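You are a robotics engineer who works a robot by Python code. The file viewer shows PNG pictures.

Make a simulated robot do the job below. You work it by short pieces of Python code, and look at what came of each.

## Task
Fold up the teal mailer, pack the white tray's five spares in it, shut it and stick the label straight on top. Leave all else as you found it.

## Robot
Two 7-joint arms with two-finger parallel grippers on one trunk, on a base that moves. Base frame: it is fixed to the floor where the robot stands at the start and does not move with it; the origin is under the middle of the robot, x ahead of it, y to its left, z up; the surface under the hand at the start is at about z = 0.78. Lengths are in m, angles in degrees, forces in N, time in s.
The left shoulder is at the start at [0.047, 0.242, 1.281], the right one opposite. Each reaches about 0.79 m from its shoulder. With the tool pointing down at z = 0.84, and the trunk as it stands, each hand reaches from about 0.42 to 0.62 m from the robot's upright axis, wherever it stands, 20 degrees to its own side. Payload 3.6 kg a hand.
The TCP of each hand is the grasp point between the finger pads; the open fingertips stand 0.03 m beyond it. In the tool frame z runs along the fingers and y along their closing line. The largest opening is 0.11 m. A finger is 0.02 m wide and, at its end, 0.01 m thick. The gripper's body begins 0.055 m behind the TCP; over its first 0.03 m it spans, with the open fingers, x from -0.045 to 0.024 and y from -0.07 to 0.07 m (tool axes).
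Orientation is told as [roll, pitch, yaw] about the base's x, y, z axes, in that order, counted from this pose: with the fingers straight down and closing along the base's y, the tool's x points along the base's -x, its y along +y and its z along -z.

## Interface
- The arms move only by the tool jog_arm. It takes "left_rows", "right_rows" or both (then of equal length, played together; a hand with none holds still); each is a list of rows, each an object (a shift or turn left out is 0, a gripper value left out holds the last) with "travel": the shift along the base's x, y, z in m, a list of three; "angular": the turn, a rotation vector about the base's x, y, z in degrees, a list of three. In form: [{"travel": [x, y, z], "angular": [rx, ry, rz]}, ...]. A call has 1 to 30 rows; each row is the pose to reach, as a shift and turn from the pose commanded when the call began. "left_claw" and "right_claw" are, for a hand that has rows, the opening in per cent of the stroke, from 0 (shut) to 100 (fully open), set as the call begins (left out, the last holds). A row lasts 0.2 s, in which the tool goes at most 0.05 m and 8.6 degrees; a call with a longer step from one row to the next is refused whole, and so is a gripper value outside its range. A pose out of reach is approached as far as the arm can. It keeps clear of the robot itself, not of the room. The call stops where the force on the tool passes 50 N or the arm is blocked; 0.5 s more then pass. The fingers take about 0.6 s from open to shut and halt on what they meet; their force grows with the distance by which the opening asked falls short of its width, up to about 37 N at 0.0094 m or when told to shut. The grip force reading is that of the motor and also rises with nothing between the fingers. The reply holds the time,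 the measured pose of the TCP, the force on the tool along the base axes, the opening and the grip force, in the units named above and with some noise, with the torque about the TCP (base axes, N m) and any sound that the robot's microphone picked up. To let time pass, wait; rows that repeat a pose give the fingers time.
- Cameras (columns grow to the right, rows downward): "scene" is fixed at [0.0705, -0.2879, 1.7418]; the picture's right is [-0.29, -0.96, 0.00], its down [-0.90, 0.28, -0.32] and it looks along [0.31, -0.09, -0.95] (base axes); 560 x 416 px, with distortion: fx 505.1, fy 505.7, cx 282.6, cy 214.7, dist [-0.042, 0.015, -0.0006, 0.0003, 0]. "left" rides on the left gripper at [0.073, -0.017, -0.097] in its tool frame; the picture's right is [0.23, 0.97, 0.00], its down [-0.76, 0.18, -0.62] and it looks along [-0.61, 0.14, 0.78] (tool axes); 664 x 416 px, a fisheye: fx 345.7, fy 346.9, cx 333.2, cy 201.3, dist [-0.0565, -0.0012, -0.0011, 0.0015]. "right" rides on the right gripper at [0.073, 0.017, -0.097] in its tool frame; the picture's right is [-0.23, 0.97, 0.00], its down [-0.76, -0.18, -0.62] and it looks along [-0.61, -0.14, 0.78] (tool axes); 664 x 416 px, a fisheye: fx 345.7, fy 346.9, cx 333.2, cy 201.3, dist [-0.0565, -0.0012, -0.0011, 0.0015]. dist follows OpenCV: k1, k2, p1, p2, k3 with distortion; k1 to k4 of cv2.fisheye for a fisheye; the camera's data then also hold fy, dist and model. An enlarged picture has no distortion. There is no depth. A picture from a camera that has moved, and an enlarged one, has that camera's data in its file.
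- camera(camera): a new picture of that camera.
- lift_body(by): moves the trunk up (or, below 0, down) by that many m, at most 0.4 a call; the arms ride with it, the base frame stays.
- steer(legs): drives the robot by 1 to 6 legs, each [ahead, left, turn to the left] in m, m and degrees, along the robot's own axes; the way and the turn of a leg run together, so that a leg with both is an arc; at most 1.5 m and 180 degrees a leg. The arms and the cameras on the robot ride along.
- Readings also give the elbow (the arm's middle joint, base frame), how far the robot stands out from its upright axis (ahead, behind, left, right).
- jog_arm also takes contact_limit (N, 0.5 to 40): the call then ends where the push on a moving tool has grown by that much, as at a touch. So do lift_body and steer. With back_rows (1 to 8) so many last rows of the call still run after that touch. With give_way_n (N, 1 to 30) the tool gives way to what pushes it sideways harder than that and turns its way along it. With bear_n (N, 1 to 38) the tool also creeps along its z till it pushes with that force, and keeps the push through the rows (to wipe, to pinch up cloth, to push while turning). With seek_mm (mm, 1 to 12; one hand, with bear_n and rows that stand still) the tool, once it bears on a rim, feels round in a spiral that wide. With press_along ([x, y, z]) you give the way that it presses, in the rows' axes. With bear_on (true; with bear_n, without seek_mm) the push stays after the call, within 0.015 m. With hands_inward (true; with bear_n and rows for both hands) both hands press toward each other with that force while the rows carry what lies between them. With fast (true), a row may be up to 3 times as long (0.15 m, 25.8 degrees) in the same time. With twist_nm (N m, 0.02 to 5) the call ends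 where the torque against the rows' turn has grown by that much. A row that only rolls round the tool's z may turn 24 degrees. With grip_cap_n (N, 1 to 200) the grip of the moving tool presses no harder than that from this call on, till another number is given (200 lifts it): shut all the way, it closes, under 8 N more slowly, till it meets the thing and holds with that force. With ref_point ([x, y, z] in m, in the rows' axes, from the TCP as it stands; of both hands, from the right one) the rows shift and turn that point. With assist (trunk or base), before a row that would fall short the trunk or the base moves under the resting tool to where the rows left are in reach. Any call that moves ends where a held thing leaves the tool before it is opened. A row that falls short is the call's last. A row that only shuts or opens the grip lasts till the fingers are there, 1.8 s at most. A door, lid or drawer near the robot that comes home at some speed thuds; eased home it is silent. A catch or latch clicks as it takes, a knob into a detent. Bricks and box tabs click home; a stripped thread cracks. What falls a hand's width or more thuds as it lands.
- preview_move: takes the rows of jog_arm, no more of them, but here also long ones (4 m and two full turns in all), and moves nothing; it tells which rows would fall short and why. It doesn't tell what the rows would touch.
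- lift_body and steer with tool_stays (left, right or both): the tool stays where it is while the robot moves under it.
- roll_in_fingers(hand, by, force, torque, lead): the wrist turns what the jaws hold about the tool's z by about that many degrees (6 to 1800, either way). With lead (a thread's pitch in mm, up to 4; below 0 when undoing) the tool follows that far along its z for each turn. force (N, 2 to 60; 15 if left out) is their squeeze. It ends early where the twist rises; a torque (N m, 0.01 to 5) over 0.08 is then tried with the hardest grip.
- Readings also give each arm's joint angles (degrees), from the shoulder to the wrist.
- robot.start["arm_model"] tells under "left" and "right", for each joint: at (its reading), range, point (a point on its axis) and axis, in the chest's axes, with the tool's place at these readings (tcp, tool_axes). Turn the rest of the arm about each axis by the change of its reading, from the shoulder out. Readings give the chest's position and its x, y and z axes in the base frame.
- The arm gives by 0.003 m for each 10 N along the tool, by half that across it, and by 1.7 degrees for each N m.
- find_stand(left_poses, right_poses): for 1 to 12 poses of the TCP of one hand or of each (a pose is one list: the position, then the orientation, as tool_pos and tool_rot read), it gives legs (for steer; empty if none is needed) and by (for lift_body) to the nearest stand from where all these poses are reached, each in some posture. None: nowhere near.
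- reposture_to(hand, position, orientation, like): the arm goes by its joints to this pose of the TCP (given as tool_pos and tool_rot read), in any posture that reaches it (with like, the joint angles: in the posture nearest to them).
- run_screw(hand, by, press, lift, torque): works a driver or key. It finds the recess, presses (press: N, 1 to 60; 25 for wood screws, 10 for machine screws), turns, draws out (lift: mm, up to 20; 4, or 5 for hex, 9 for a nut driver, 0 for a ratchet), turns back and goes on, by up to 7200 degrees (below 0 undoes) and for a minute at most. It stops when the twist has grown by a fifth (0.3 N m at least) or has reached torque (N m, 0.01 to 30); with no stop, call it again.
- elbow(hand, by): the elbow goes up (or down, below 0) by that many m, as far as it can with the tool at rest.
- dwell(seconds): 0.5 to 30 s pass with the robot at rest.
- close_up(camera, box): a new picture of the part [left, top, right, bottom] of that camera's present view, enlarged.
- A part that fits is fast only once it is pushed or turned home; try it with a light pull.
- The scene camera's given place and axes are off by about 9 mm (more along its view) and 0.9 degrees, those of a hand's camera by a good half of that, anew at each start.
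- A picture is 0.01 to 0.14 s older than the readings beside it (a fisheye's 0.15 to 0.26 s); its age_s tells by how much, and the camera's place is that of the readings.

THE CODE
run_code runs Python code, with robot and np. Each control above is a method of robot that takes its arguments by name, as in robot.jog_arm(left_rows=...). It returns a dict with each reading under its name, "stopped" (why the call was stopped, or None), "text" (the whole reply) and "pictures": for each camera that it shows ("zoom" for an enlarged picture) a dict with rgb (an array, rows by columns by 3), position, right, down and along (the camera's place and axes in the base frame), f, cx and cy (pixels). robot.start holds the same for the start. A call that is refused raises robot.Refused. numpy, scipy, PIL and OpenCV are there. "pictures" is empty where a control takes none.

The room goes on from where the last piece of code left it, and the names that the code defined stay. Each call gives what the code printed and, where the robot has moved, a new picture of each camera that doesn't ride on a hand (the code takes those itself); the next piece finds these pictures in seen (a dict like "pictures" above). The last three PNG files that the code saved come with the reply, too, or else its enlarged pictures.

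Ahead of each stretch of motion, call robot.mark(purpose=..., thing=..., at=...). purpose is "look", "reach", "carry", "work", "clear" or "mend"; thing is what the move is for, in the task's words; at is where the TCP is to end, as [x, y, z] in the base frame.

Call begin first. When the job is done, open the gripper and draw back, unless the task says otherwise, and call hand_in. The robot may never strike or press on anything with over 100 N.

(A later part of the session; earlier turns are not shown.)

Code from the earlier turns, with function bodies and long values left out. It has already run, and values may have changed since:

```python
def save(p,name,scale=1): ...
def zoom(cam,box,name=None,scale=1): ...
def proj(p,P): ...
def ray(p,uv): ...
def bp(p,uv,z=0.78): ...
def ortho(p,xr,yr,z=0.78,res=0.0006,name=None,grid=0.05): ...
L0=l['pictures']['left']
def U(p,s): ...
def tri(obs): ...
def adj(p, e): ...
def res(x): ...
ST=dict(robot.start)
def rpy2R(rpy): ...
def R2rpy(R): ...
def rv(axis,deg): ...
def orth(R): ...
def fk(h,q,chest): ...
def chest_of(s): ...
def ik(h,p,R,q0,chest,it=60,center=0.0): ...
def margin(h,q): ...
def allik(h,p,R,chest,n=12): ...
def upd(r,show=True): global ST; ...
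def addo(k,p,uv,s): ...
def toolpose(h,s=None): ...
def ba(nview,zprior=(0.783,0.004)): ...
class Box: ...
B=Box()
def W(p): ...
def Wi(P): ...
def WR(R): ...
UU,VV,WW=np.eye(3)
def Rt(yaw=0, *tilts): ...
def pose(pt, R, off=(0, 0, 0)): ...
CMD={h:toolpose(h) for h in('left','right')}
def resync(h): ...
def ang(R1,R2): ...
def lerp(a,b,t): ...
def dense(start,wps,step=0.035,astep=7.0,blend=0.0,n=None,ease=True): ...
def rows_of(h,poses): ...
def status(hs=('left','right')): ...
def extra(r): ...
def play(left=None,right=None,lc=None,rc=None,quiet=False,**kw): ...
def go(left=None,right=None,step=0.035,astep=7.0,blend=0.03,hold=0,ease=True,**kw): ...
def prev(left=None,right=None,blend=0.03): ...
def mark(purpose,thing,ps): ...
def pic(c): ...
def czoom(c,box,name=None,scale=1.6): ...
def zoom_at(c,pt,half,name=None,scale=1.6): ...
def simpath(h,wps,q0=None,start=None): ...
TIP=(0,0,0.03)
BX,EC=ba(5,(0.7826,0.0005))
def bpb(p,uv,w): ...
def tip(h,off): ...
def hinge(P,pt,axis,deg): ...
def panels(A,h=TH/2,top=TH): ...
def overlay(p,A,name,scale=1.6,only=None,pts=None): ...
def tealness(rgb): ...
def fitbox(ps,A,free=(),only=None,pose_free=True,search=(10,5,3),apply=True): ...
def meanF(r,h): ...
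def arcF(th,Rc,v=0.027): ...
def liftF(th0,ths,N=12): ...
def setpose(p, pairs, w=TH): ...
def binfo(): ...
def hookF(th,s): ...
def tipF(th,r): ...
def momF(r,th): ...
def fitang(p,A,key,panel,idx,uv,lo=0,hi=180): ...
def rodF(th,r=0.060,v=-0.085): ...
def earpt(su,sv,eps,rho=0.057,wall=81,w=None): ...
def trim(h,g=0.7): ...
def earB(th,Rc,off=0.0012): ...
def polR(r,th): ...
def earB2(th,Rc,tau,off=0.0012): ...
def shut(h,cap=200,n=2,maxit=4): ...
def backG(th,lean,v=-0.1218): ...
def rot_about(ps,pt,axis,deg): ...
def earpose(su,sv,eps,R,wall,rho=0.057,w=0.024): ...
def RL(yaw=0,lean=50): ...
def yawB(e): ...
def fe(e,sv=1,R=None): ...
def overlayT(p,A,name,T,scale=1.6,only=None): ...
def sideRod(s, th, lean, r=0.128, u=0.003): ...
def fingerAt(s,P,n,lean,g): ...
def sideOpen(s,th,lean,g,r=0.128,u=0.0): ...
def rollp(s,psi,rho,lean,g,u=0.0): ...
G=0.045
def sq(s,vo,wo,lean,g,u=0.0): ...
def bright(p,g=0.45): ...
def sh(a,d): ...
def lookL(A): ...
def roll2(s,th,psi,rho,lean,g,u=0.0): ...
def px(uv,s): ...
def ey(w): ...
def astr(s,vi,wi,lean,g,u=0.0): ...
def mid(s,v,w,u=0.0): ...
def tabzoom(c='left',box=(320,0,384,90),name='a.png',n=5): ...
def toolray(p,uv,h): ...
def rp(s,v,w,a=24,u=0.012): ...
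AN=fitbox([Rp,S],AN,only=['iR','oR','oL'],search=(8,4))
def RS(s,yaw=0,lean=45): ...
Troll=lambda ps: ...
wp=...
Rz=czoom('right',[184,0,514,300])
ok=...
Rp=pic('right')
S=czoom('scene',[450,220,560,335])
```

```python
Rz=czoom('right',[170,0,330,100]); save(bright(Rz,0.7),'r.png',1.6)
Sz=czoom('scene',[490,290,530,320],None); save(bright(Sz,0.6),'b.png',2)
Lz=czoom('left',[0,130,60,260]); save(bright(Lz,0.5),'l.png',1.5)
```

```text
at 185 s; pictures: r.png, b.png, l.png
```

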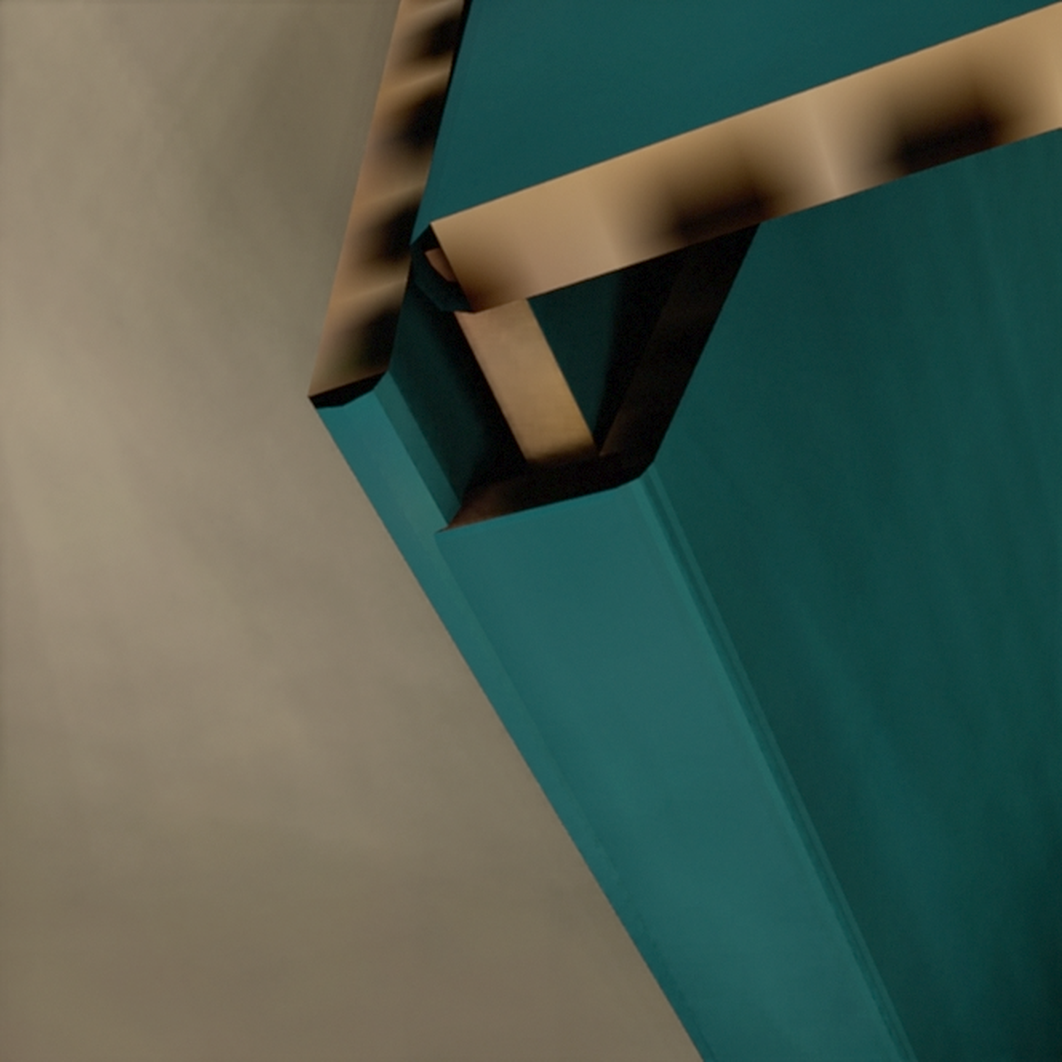

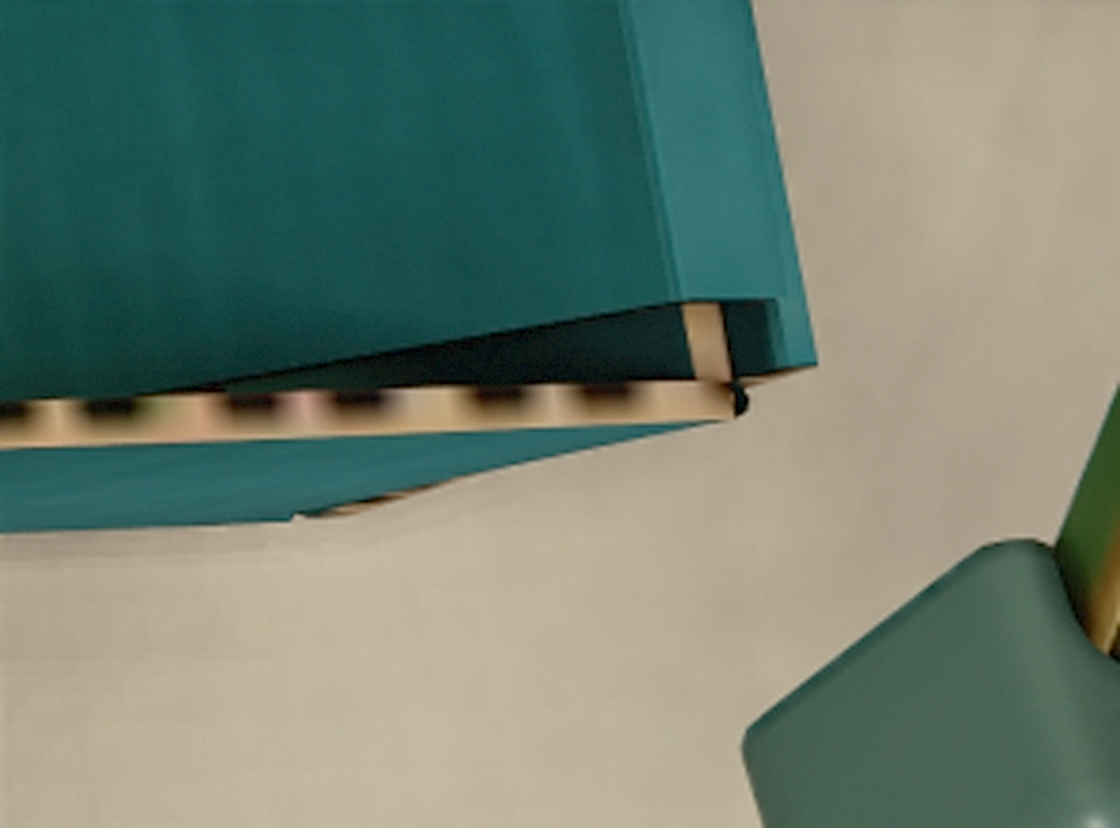

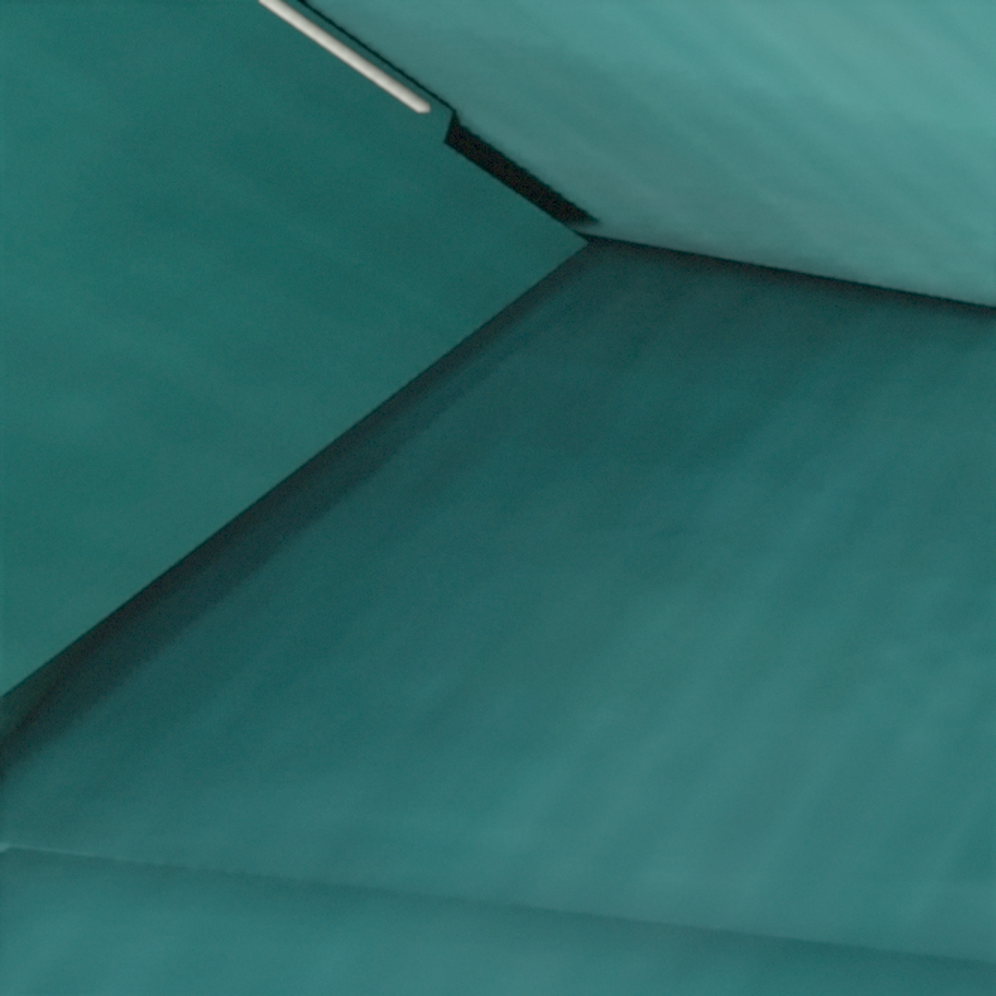

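```python
r=play(right=[rp(-1,0.1355,0.0435,22,0.009)]*4,rc=0,grip_cap_n=25); status(['left'])
Rz=czoom('right',[170,0,370,130]); save(bright(Rz,0.7),'r.png',1.4)
S=czoom('scene',[450,220,560,335]); overlay(bright(S,0.7),AN,'s.png',2,only=['iR','oR','F','slot'])
```

```text
>> right joints allow a turn about the tool's z of: [110.0, -330.0] | stops so far: 3, the hardest at 84 N
right uvw [-0.0035 -0.1301  0.0697] rpy [  1.1 -21.7  -0.2] F [-1.6 16.5  0. ] M [ 0.03 -0.01  0.14] grip 0.0102 18.3 err [-1.2  5.4 -1.6] q [  61   34 -108  118   54  -96  140]
left uvw [-0.0045  0.1153  0.0365] rpy [ -0.8 -22.7   1.2] F [  0.5 -16.3  21.2] M [-0.06  0.79  0.08] grip 0.0088 37.1 err [-1.6 -7.6  4.1] q [ 49  34 -94 106  45 -80 100]
at 186 s; pictures: scene, r.png, s.png
```

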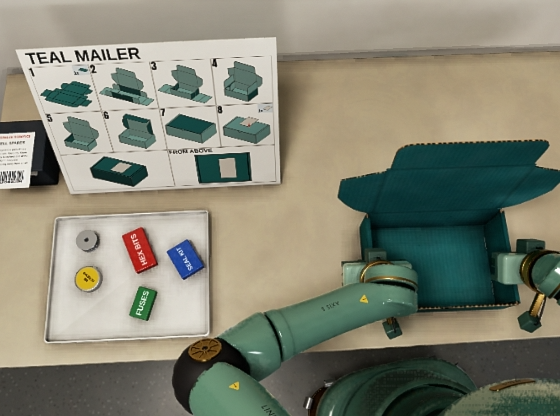

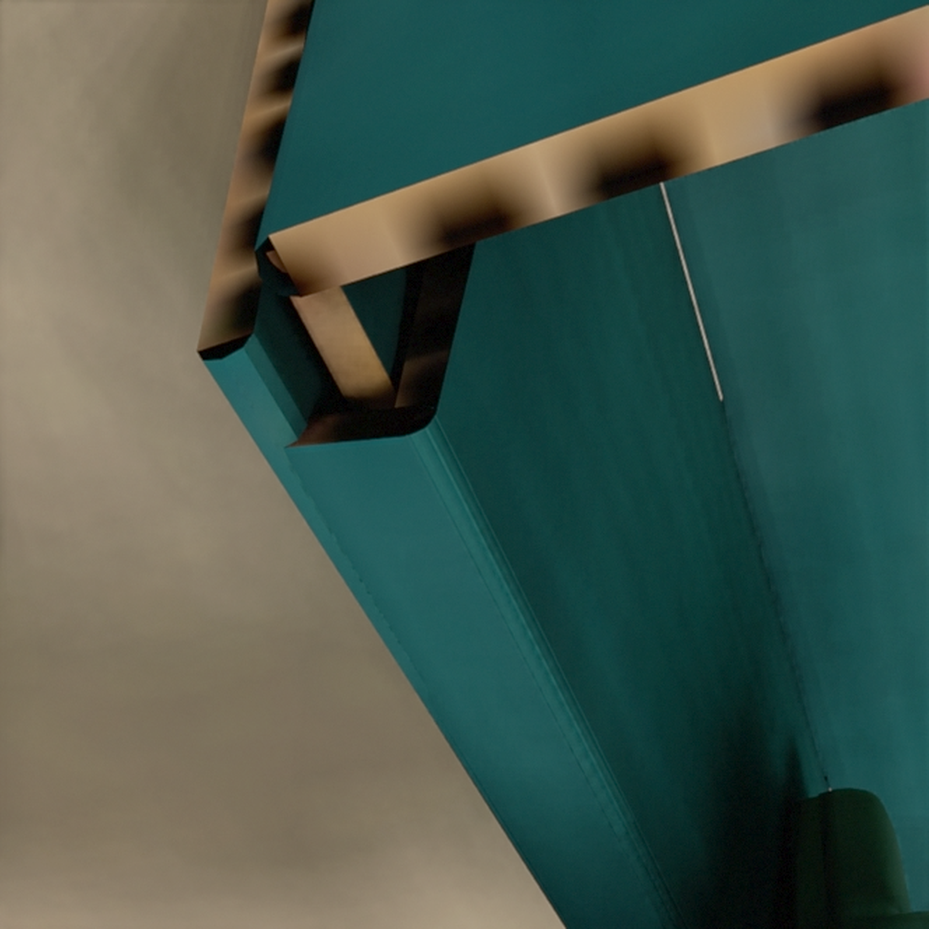

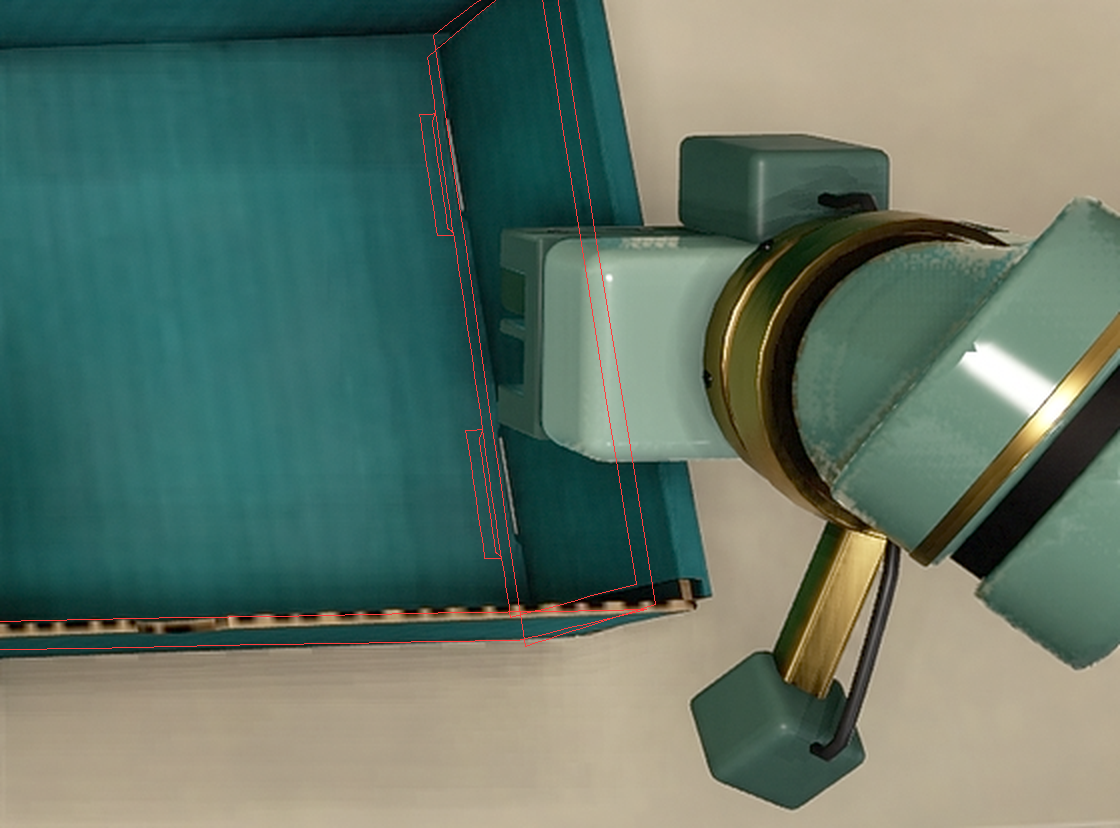

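```python
r=play(right=[rp(-1,v,w,a,0.009) for v,w,a in((0.1345,0.0435,23),(0.131,0.0425,24),(0.127,0.0415,24),(0.1238,0.0405,24))],rc=0,grip_cap_n=35); status(['left'])
Rz=czoom('right',[170,0,370,130]); save(bright(Rz,0.7),'r.png',1.4)
Za=tabzoom('scene',(480,240,510,315),'a.png')
```

```text
>> right joints allow a turn about the tool's z of: [110.0, -340.0] | stops so far: 3, the hardest at 84 N
right uvw [-0.0031 -0.1265  0.0663] rpy [ -0.3 -22.7   0.4] F [ 0.6 -1.7  1.2] M [-0.09  0.61  0.34] grip 0.0083 37.0 err [ 0.1 -2.7 -1.6] q [  60   32 -108  117   54  -98  141]
left uvw [-0.0048  0.1209  0.0376] rpy [ -0.3 -22.7   1. ] F [-1.6 -3.8 22.6] M [0.05 0.76 0.02] grip 0.0088 37.3 err [-1.9 -2.   5.2] q [ 49  34 -94 106  45 -80 100]
at 187 s; pictures: scene, r.png, a.png
```

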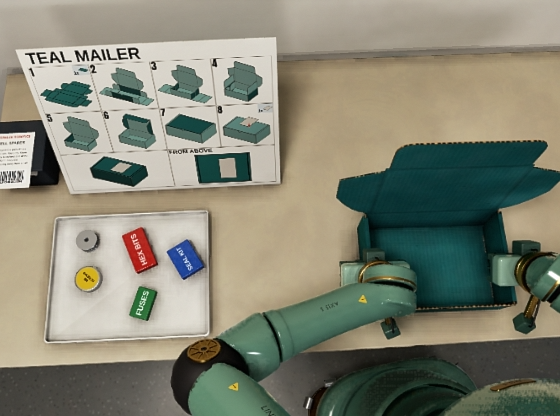

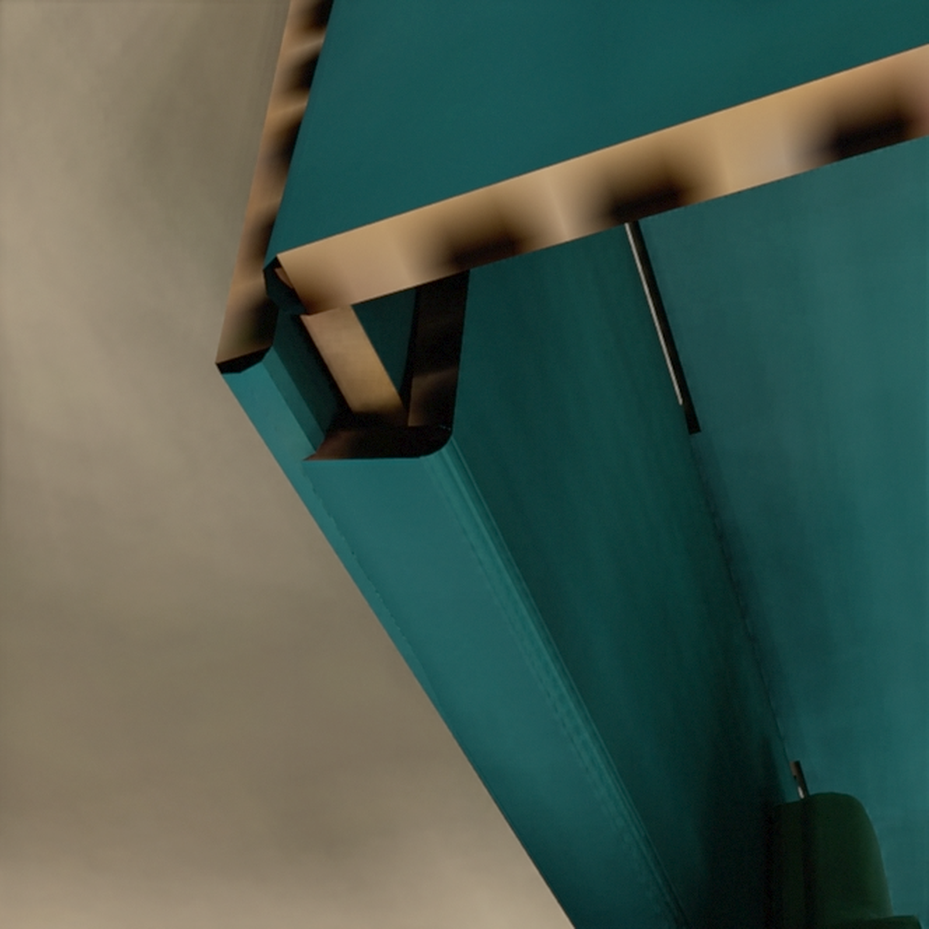

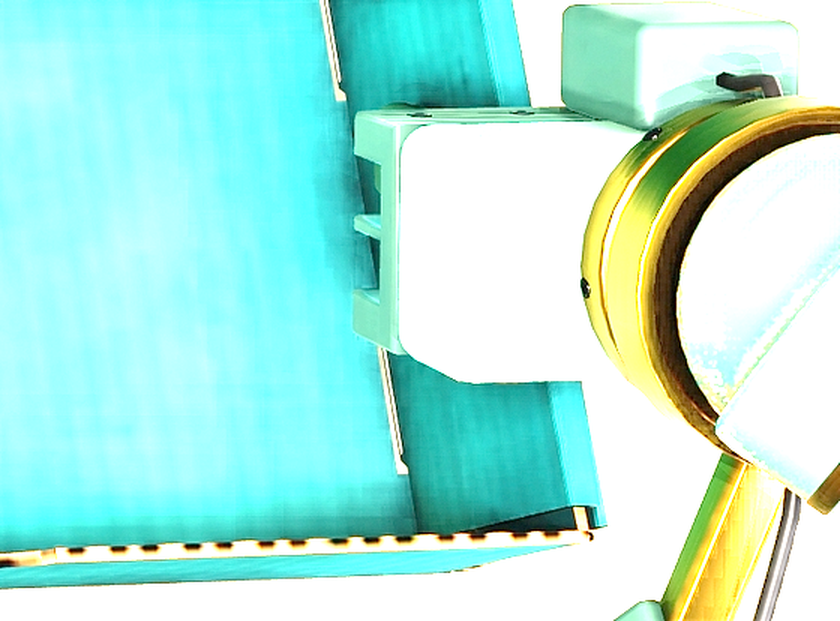

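```python
mark('work','teal mailer right side wall tabs',rp(-1,0.126,0.011))
r=play(right=[rp(-1,0.1255,w,24,0.010) for w in (0.039,0.034,0.026,0.018,0.012,0.008,0.005,0.002,-0.001)],rc=0,grip_cap_n=10); status(['left'])
print(tip('right',TIP).round(4),tip('right',(0.0215,0,-0.055)).round(4))
S=czoom('scene',[330,130,560,340]); overlay(bright(S,0.7),AN,'s.png',2,only=['lid','tuck','d','F','Bk'])
```

```text
>> right joints allow a turn about the tool's z of: [110.0, -340.0] | heard: click, click | stops so far: 3, the hardest at 84 N
right uvw [-0.0047 -0.1255  0.0377] rpy [  0.3 -22.9   0.2] F [-0.6 -5.1 30.9] M [-0.1   0.76  0.13] grip 0.0098 10.6 err [-2.5  0.  11.3] q [  58   31 -110  112   49  -93  139]
left uvw [-0.0047  0.1214  0.0376] rpy [ -0.1 -22.7   1. ] F [ 0.8 -4.4 20.5] M [-0.03  0.75  0.04] grip 0.0088 36.3 err [-1.8 -1.5  5.2] q [ 49  34 -93 106  45 -81 100]
[ 0.007  -0.1253  0.0101] [-0.0459 -0.1259  0.08  ]
at 190 s; pictures: scene, s.png
```

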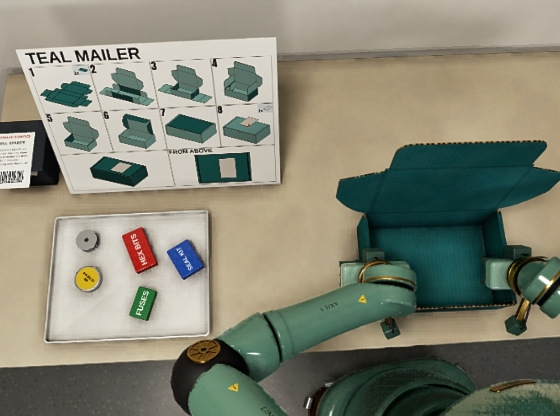

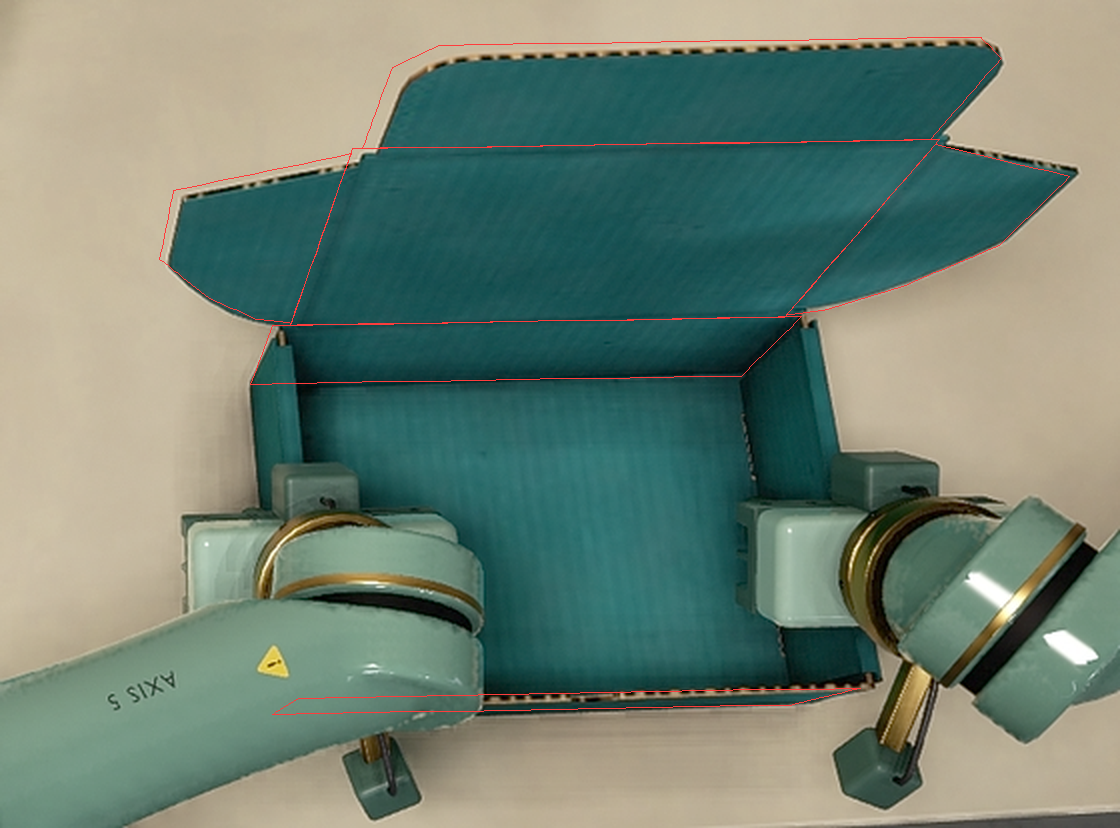

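```python
ZT=czoom('scene',[60,215,210,330]); save(ZT,'t.png',2.4)
ZL=czoom('scene',[0,112,90,200]); save(ZL,'lab.png',2.2)
L0a=adj(L0,EC['left']); save(L0a,'l0.png',2)
print(Wi(L0a['position']),B.R.T@L0a['along'],Wi(ZT['position']))
```

```text
[-0.14516508  0.52643824  0.30993511] [ 0.53374308  0.31994126 -0.78278727] [-0.2004083   0.27754299  0.94873423]
at 190 s; pictures: t.png, lab.png, l0.png
```

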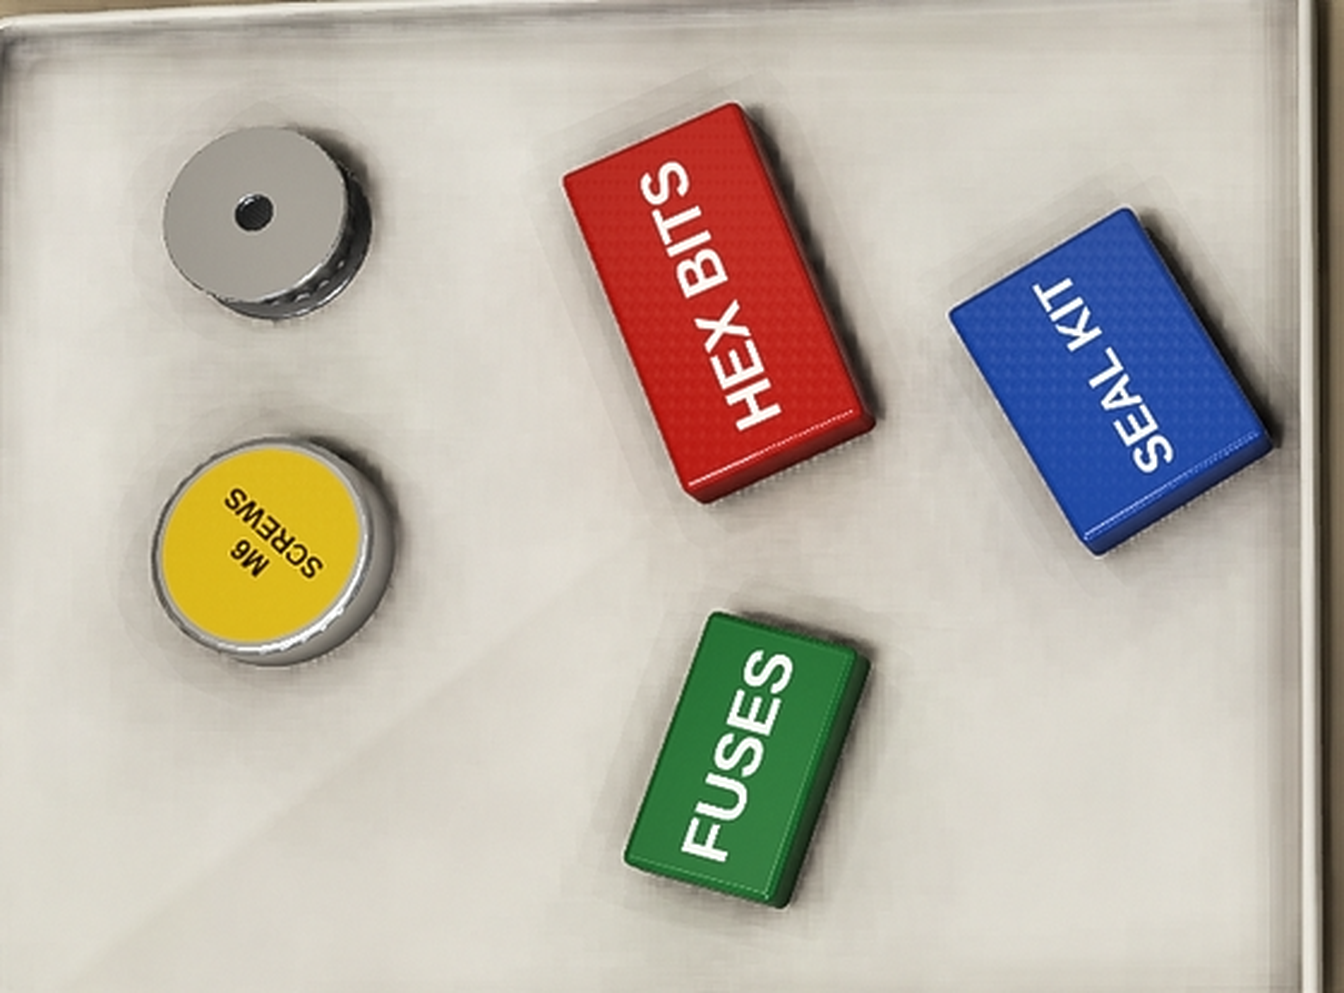

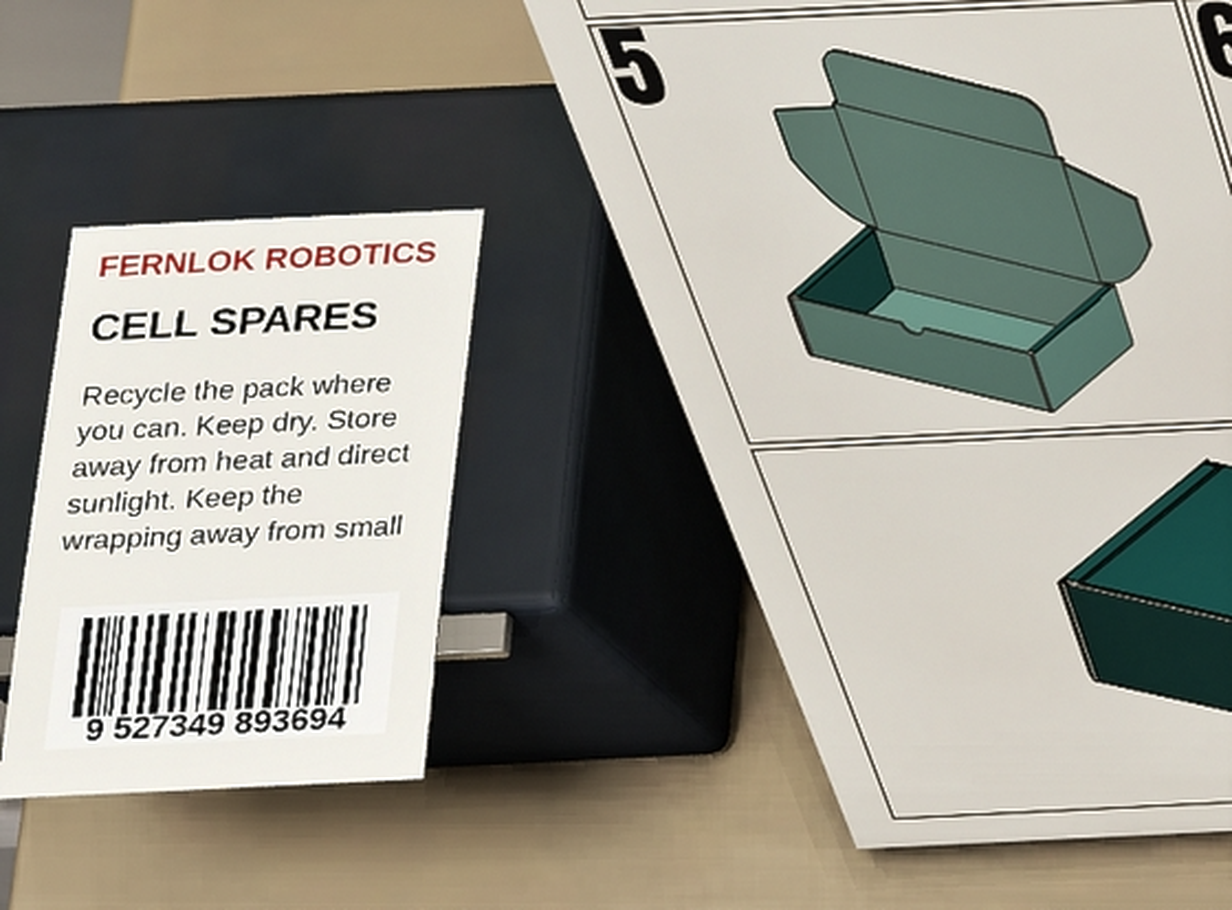

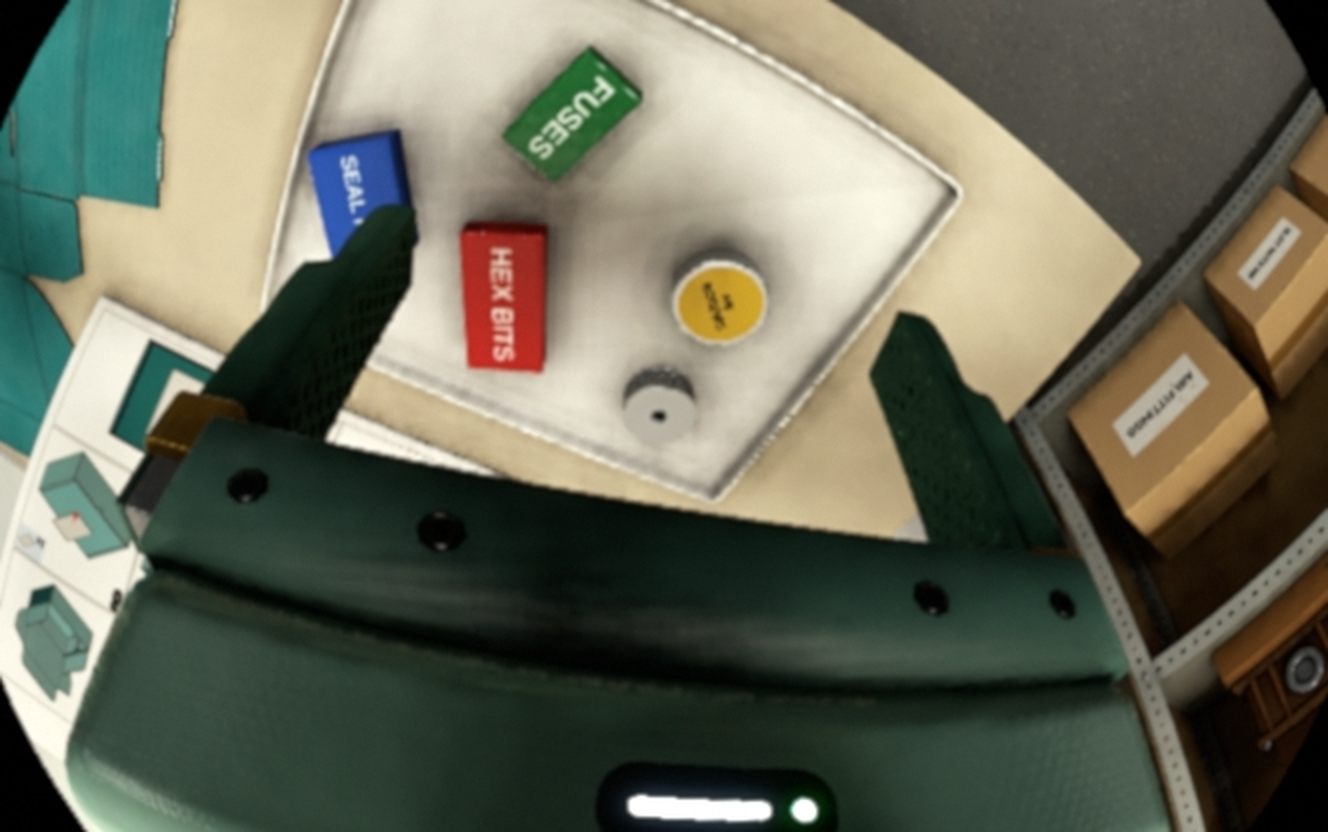

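```python
def T2(a,b): 
    X,e=tri([(ZT,px(a,2.4)),(L0a,px(b,2))]); return Wi(X).round(4),np.round(e[0],4)
print('tin',T2((260,547),(720,302))); print('pulley',T2((255,213),(659,414)))
print('red',T2((562,180),(544,373)),T2((738,101),(468,368)),T2((865,412),(460,234)),T2((687,490),(547,235)))
print('green',T2((714,610),(553,182)),T2((860,650),(502,135)),T2((773,905),(590,53)),T2((623,862),(640,102)))
print('blue',T2((1265,435),(308,154)),T2((1084,545),(396,138)))
def vert(p,top,bot,s,w0):
    b=bpb(p,px(bot,s),w0); best=min(np.arange(0.005,0.2,0.0005),key=lambda h:np.linalg.norm(bpb(p,px(top,s),h)[:2]-b[:2])); return b.round(4),best,np.linalg.norm(bpb(p,px(top,s),best)[:2]-b[:2]).round(4)
print('red h',vert(ZT,(687,490),(703,503),2.4,0.003)); print('blue h',vert(ZT,(1084,545),(1098,557),2.4,0.003)); print('pulley h',vert(ZT,(255,213),(283,234),2.4,0.003))
print('disp',vert(ZL,(560,602),(728,752),2.2,0.0))
for h in (0.09,0.1,0.11,0.12):
    c=[bpb(ZL,px(q,2.2),h) for q in ((73,228),(485,209),(425,778),(-8,799))]
    print(h,[x[:2].round(4) for x in c],[np.linalg.norm(c[i]-c[(i+1)%4]).round(4) for i in range(4)])
```

```text
tin (array([-0.0133,  0.6368,  0.0183]), np.float64(0.0006))
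pulley (array([0.0619, 0.6458, 0.019 ]), np.float64(0.0003))
red (array([0.0688, 0.5791, 0.0181]), np.float64(0.0004)) (array([0.0869, 0.5413, 0.0175]), np.float64(0.0005)) (array([0.0152, 0.5086, 0.0172]), np.float64(0.0007)) (array([-0.001 ,  0.5474,  0.0121]), np.float64(0.0))
green (array([-0.0289,  0.5378,  0.0181]), np.float64(0.0002)) (array([-0.0374,  0.5067,  0.0142]), np.float64(0.0001)) (array([-0.0898,  0.5234,  0.0103]), np.float64(0.0013)) (array([-0.0823,  0.5525,  0.0223]), np.float64(0.0007))
blue (array([0.0082, 0.4201, 0.0191]), np.float64(0.0007)) (array([-0.0144,  0.4598,  0.0125]), np.float64(0.0005))
red h (array([-0.002 ,  0.5463,  0.003 ]), np.float64(0.01649999999999999), np.float64(0.0002))
blue h (array([-0.0157,  0.4582,  0.003 ]), np.float64(0.017999999999999988), np.float64(0.0004))
pulley h (array([0.0614, 0.6456, 0.003 ]), np.float64(0.020499999999999987), np.float64(0.0001))
disp (array([0.1842, 0.7235, 0.    ]), np.float64(0.07399999999999994), np.float64(0.0004))
0.09 [array([0.254 , 0.8147]), array([0.2567, 0.7393]), array([0.1436, 0.7345]), array([0.1409, 0.8109])] [np.float64(0.0755), np.float64(0.1131), np.float64(0.0764), np.float64(0.1131)]
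0.1 [array([0.2487, 0.8085]), array([0.2513, 0.7339]), array([0.1396, 0.7292]), array([0.1369, 0.8047])] [np.float64(0.0746), np.float64(0.1118), np.float64(0.0755), np.float64(0.1118)]
0.11 [array([0.2434, 0.8022]), array([0.246 , 0.7285]), array([0.1356, 0.7239]), array([0.133 , 0.7985])] [np.float64(0.0737), np.float64(0.1105), np.float64(0.0746), np.float64(0.1105)]
0.12 [array([0.2381, 0.796 ]), array([0.2407, 0.7231]), array([0.1316, 0.7186]), array([0.129 , 0.7922])] [np.float64(0.0729), np.float64(0.1092), np.float64(0.0737), np.float64(0.1092)]
at 190 s; pictures: none, as the robot has not moved
```

```python
B.o=B.o+B.R@np.array([0,-0.002,0])
def rect(pts,h):
    c=np.array([bpb(ZT,px(q,2.4),h)[:2] for q in pts]); e1=(c[0]-c[3]+c[1]-c[2])/2; e2=(c[0]-c[1]+c[3]-c[2])/2
    yaw=(np.degrees(np.arctan2(e1[1],e1[0]))+np.degrees(np.arctan2(e2[1],e2[0]))-90)/2
    return dict(c=c.mean(0),L=np.linalg.norm(e1),Wd=np.linalg.norm(e2),yaw=yaw,h=h)
SP={'red':rect([(560,179),(739,99),(866,412),(686,491)],0.0195),'blue':rect([(945,313),(1129,204),(1266,435),(1083,546)],0.0205),'green':rect([(713,608),(861,649),(774,906),(621,863)],0.02)}
for n,c,e in(('tin',(260,547),[(152,553),(368,540)]),('pulley',(255,213),[(163,222),(348,205)])):
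    h=0.021 if n=='tin' else 0.023
    SP[n]=dict(c=bpb(ZT,px(c,2.4),h)[:2],Wd=np.linalg.norm(bpb(ZT,px(e[0],2.4),h)-bpb(ZT,px(e[1],2.4),h)),h=h,yaw=None)
for k,v in SP.items(): print(k,{a:(np.round(b,4) if b is not None else None) for a,b in v.items()})
St=czoom('scene',[30,195,230,355]); save(St,'t.png',2.0)
print('robot',Wi(np.r_[ST['robot x, y, heading'][:2],0.78]),ST['robot x, y, heading'])
```

```text
red {'c': array([0.0416, 0.5449]), 'L': np.float64(0.079), 'Wd': np.float64(0.0422), 'yaw': np.float64(24.5715), 'h': np.float64(0.0195)}
blue {'c': array([0.0217, 0.457 ]), 'L': np.float64(0.0619), 'Wd': np.float64(0.046), 'yaw': np.float64(31.5364), 'h': np.float64(0.0205)}
green {'c': array([-0.0605,  0.5311]), 'L': np.float64(0.0564), 'Wd': np.float64(0.0341), 'yaw': np.float64(-16.017), 'h': np.float64(0.02)}
tin {'c': array([-0.0138,  0.6384]), 'Wd': np.float64(0.0465), 'h': np.float64(0.021), 'yaw': None}
pulley {'c': array([0.0608, 0.6465]), 'Wd': np.float64(0.0407), 'h': np.float64(0.023), 'yaw': None}
robot [-0.35730642 -0.06143288  0.        ] [-0.1687, -0.5716, -6.4]
at 190 s; pictures: t.png
```

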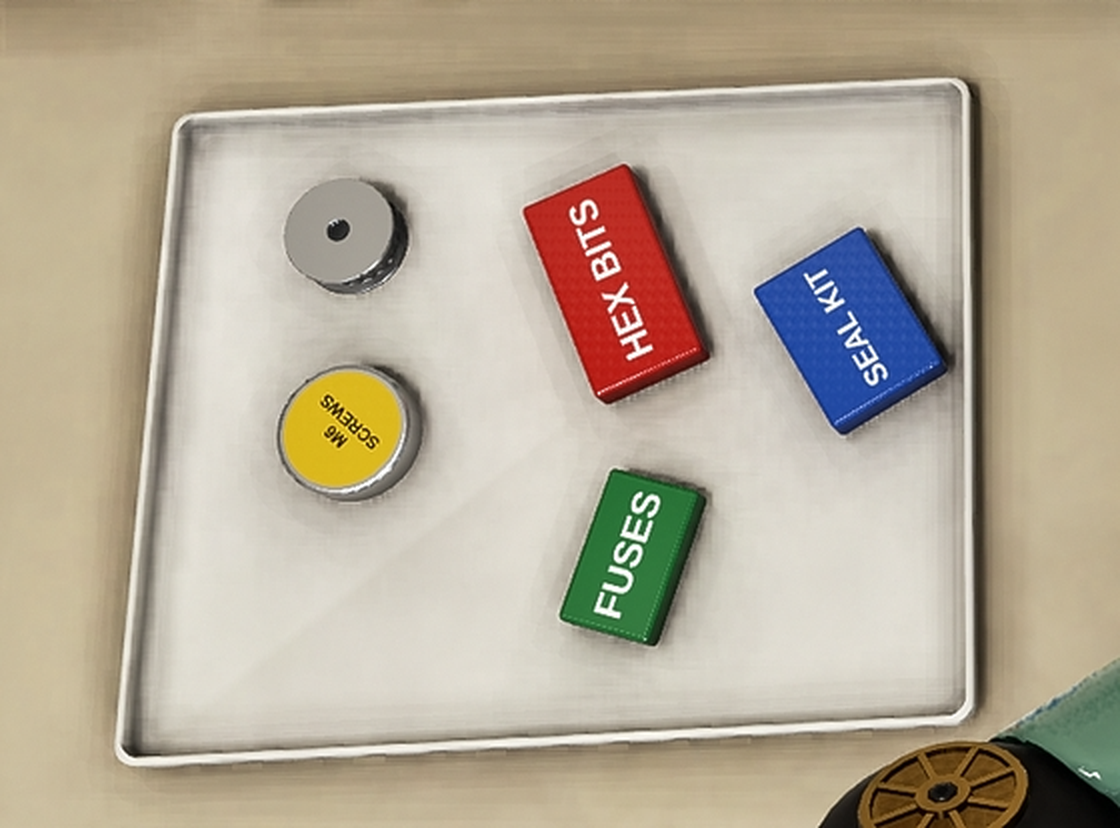

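```python
for k,v in SP.items(): v['world']=W(np.r_[v['c'],0.0]); v['wyaw']=None if v['yaw'] is None else v['yaw']+np.degrees(np.arctan2(B.R[1,0],B.R[0,0]))
ch0=chest_of(ST); rb0=np.array(ST['robot x, y, heading'])
BYAW=lambda: np.degrees(np.arctan2(B.R[1,0],B.R[0,0]))
def chest_at(u,v,hd,dz=0):
    R0=rv(WW,rb0[2]); loc=R0.T@(ch0[0]-np.r_[rb0[:2],0]); Rl=R0.T@ch0[1]
    R1=rv(WW,hd+BYAW()); p=W((u,v,0)); p[2]=0
    return p+R1@loc+np.array([0,0,dz]),R1@Rl
def best(h,ps,ch,q0=None):
    o=allik(h,ps[0],ps[1],ch,n=8)
    return (round(o[0][1]),o[0][0].round(0)) if o else (None,None)
PL={'red':(0.022,-0.055),'blue':(0.028,0.007),'green':(0.028,0.066),'tin':(-0.034,0.0),'pulley':(-0.032,0.062)}
def pickp(n,w=0.006): v=SP[n]; return pose(np.r_[v['c'],w],Rt(v['yaw'] if v['yaw'] is not None else 10),TIP)
def placep(n,w=0.006): return pose(np.r_[PL[n],w],Rt(0),TIP)
for st in [(-0.35,0.12,0,0),(-0.35,0.16,0,0),(-0.35,0.12,-5,0),(-0.35,0.16,0,-0.1),(-0.35,0.2,0,-0.1)]:
    ch=chest_at(*st); print(st,'picks',[best('left',pickp(n),ch)[0] for n in SP],'places',[best('left',placep(n),ch)[0] for n in SP])
ps=[pickp(n) for n in SP]+[placep(n) for n in SP]
r_=robot.find_stand(left_poses=[list(map(float,p))+list(map(float,R2rpy(R))) for p,R in ps]); print(r_['text'])
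```

```text
(-0.35, 0.12, 0, 0) picks [59, 46, 38, 61, 62] places [None, 8, 22, 12, 20]
(-0.35, 0.16, 0, 0) picks [54, 44, 34, 54, 70] places [None, None, 13, 3, 16]
(-0.35, 0.12, -5, 0) picks [55, 43, 35, 55, 66] places [1, 16, 24, 16, 24]
(-0.35, 0.16, 0, -0.1) picks [40, 30, 19, 40, 57] places [None, 6, 18, 7, 19]
(-0.35, 0.2, 0, -0.1) picks [37, 29, 16, 35, 51] places [None, None, 10, None, 11]
legs: [[0.0, 0.075, 0.0]]
by: -0.2
at 190 s; pictures: scene
```

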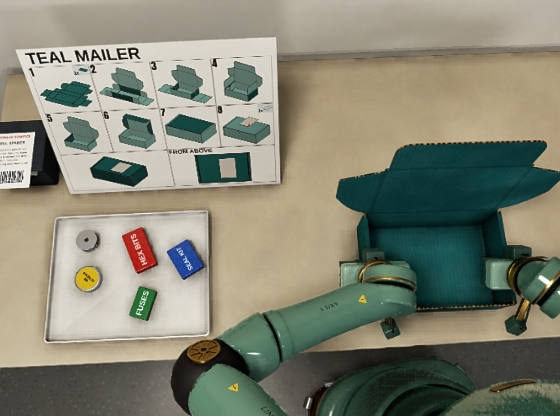

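```python
def lidf(lam,Bk=87):
    b=np.radians(Bk); H=np.array([0.0835+0.0771*np.cos(b),0,0.0014+0.0771*np.sin(b)]); l=np.radians(lam)
    return H,np.array([-np.cos(l),0,np.sin(l)]),np.array([-np.sin(l),0,-np.cos(l)])
def dustp(s,phi,lam,Bk=87,r=0.112,sd=0.052):
    H,e,n=lidf(lam,Bk); f=np.radians(phi); d=s*VV*np.cos(f)+n*np.sin(f); z=-e
    return pose(H+r*e+s*0.1158*VV+sd*d,np.stack([d,np.cross(z,d),z],1),TIP)
def tuckp(tau,lam,Bk=87,sd=0.045,v=-0.098,s=-1):
    H,e,n=lidf(lam,Bk); f=np.radians(tau); t=e*np.cos(f)+n*np.sin(f); z=-s*VV*1.0
    return pose(H+0.1612*e+sd*t+v*VV,np.stack([-t,np.cross(z,-t),z],1),TIP)
VV=np.array(VV,float); UU=np.array(UU,float); WW=np.array(WW,float)
LIDP=[(0,97),(95,97),(95,60),(95,35)]
for st in [(-0.355,0.04,-3,0),(-0.355,0.08,-8,0),(-0.39,0.06,-5,0),(-0.39,0.06,-5,-0.08),(-0.42,0.0,0,0)]:
    ch=chest_at(*st); print(st,'picks',[best('left',pickp(n),ch)[0] for n in SP],'places',[best('left',placep(n),ch)[0] for n in SP],
      'dL',[best('left',dustp(1,*a),ch)[0] for a in LIDP],'dR',[best('right',dustp(-1,*a),ch)[0] for a in LIDP],'tuck',[best('right',tuckp(*a),ch)[0] for a in((0,35),(50,35),(98,35),(98,20))])
```

```text
(-0.355, 0.04, -3, 0) picks [69, 40, 48, 64, 38] places [17, 29, 31, 25, 40] dL [46, 41, 11, 20] dR [45, 41, 7, 15] tuck [38, 44, 54, 40]
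(-0.355, 0.08, -8, 0) picks [59, 45, 40, 60, 56] places [14, 24, 37, 24, 30] dL [46, 40, 13, 23] dR [45, 44, 8, 15] tuck [44, 51, 59, 36]
(-0.39, 0.06, -5, 0) picks [69, 56, 18, 62, 33] places [11, 23, 36, 25, 38] dL [45, 38, 17, 24] dR [45, 44, 13, 18] tuck [46, 53, 59, 38]
(-0.39, 0.06, -5, -0.08) picks [60, 44, 37, 56, 54] places [18, 30, 41, 28, 42] dL [45, 41, 9, 11] dR [43, 25, 5, 4] tuck [33, 37, 47, 52]
(-0.42, 0.0, 0, 0) picks [36, 66, 68, None, None] places [14, 26, 38, 32, 42] dL [46, 44, 19, 23] dR [46, 44, 19, 23] tuck [44, 51, 59, 40]
at 190 s; pictures: none, as the robot has not moved
```

```python
def rel(h,s,side):
    c=CMD[h]; pre=[sh(c,(0,0,d)) for d in (0.002,0.004,0.008)]
    wp=[pose((0.005,s*0.1236,0.06),Rt(0,(VV,-14)),TIP),pose((0.0,s*0.1236,0.108),Rt(0,(VV,-4)),TIP),side]
    return pre,wp
pl,wl=rel('left',1,pose((-0.01,0.25,0.125),Rt(20),TIP)); pr,wr=rel('right',-1,pose((0.02,-0.25,0.17),Rt(40),TIP))
Lr=pl+dense(pl[-1],wl,0.04,7,0.02,n=9); Rr_=pr+dense(pr[-1],wr,0.04,7,0.02,n=9)
for a,b in zip(Lr,Rr_): print(Wi(a[0]+a[1]@np.array(TIP)).round(3),Wi(b[0]+b[1]@np.array(TIP)).round(3))
print(robot.preview_move(left_rows=rows_of('left',Lr),right_rows=rows_of('right',Rr_))['text'][:300])
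tgt=W((-0.385,0.055,0)); rb=np.array(ST['robot x, y, heading']); dth=(BYAW()-5)-rb[2]
d=rv(WW,-rb[2])@np.r_[tgt[:2]-rb[:2],0]; print(d,dth)
```

```text
[0.009 0.125 0.007] [ 0.01  -0.124  0.001]
[0.009 0.125 0.009] [ 0.01  -0.124  0.003]
[0.009 0.125 0.013] [ 0.01  -0.124  0.007]
[0.008 0.125 0.026] [ 0.008 -0.124  0.026]
[0.006 0.124 0.052] [ 0.005 -0.124  0.064]
[0.003 0.124 0.076] [ 0.001 -0.126  0.1  ]
[0.001 0.126 0.1  ] [ 0.004 -0.146  0.119]
[-0.002  0.151  0.112] [ 0.007 -0.169  0.13 ]
[-0.004  0.179  0.115] [ 0.011 -0.192  0.142]
[-0.007  0.207  0.119] [ 0.015 -0.215  0.153]
[-0.009  0.236  0.123] [ 0.018 -0.238  0.164]
[-0.01   0.25   0.125] [ 0.02 -0.25  0.17]
every row is in reach
[-0.00581156  0.11953986  0.        ] -15.595903352266822
at 190 s; pictures: scene
```

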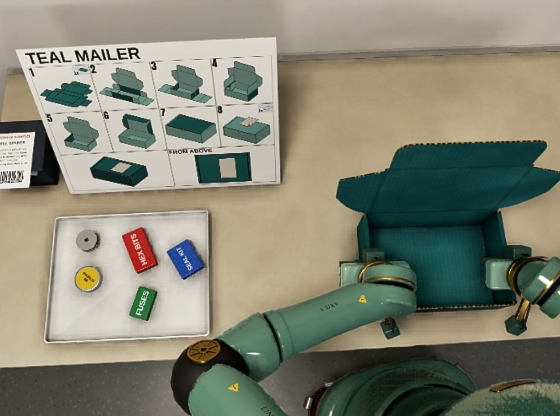

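```python
pl,wl=rel('left',1,pose((-0.04,0.29,0.125),Rt(32),TIP))
Lr=pl+dense(pl[-1],wl,0.04,7,0.02,n=10); Rr_=pr+dense(pr[-1],wr,0.04,7,0.02,n=10)
mark('clear','teal mailer',wl[-1])
r=play(left=Lr,right=Rr_,lc=0.062/0.1107*100,rc=0.03/0.1107*100,grip_cap_n=25)
if not r['stopped']:
    mark('reach',"white tray's spares",pose((0.015,0.308,0.125),Rt(16),TIP))
    r=upd(robot.steer(legs=[[-0.014,0.119,-15.6]]),False); extra(r)
    for h in('left','right'): CMD[h]=toolpose(h)
    status(); print('robot',Wi(np.r_[ST['robot x, y, heading'][:2],0.78]),ST['robot x, y, heading'][2]-BYAW())
AN.update(oR=90,sR=90,iR=90)
S=czoom('scene',[330,130,560,340]); overlay(bright(S,0.7),AN,'s.png',2,only=['lid','tuck','d','F','Bk','base','o'])
Lp=pic('left'); overlay(Lp,AN,'l.png',2,only=['oL','dL'],pts=[np.r_[v['c'],v['h']] for v in SP.values()])
```

```text
>> left joints allow a turn about the tool's z of: [270.0, -60.0] | right joints allow a turn about the tool's z of: [100.0, -240.0] | stops so far: 3, the hardest at 84 N
left uvw [-0.0424  0.2895  0.1508] rpy [-0.1 -0.4 32. ] F [-0.2 -0.2  0.2] M [ 0.02 -0.04  0.  ] grip 0.0619 0.0 err [-2.4 -0.5 -4.2] q [ 64  62 -85 116  94 -92 105]
right uvw [ 0.0196 -0.2503  0.2004] rpy [ 0.2  0.2 40.1] F [ 0.4 -0.8 -0.7] M [-0.04 -0.    0.01] grip 0.0294 0.0 err [-0.4 -0.3  0.4] q [ 80  63 -98 129 100 -94  67]
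  >> stops so far: 3, the hardest at 84 N
left uvw [0.0192 0.3137 0.1508] rpy [-0.1 -0.4 16.7] F [ 0.5 -0.3  0.1] M [ 0.01  0.02 -0.02] grip 0.0619 0.0 err [0. 0. 0.] q [ 63  62 -85 116  94 -92 105]
right uvw [-0.0638 -0.2215  0.2009] rpy [ 0.2  0.1 24.6] F [0.5 0.1 0. ] M [-0.01 -0.01  0.01] grip 0.0294 0.0 err [0. 0. 0.] q [ 80  63 -98 129 100 -94  67]
robot [-0.37747748  0.05861401  0.        ] -4.604096647733179
at 195 s; pictures: scene, s.png, l.png
```

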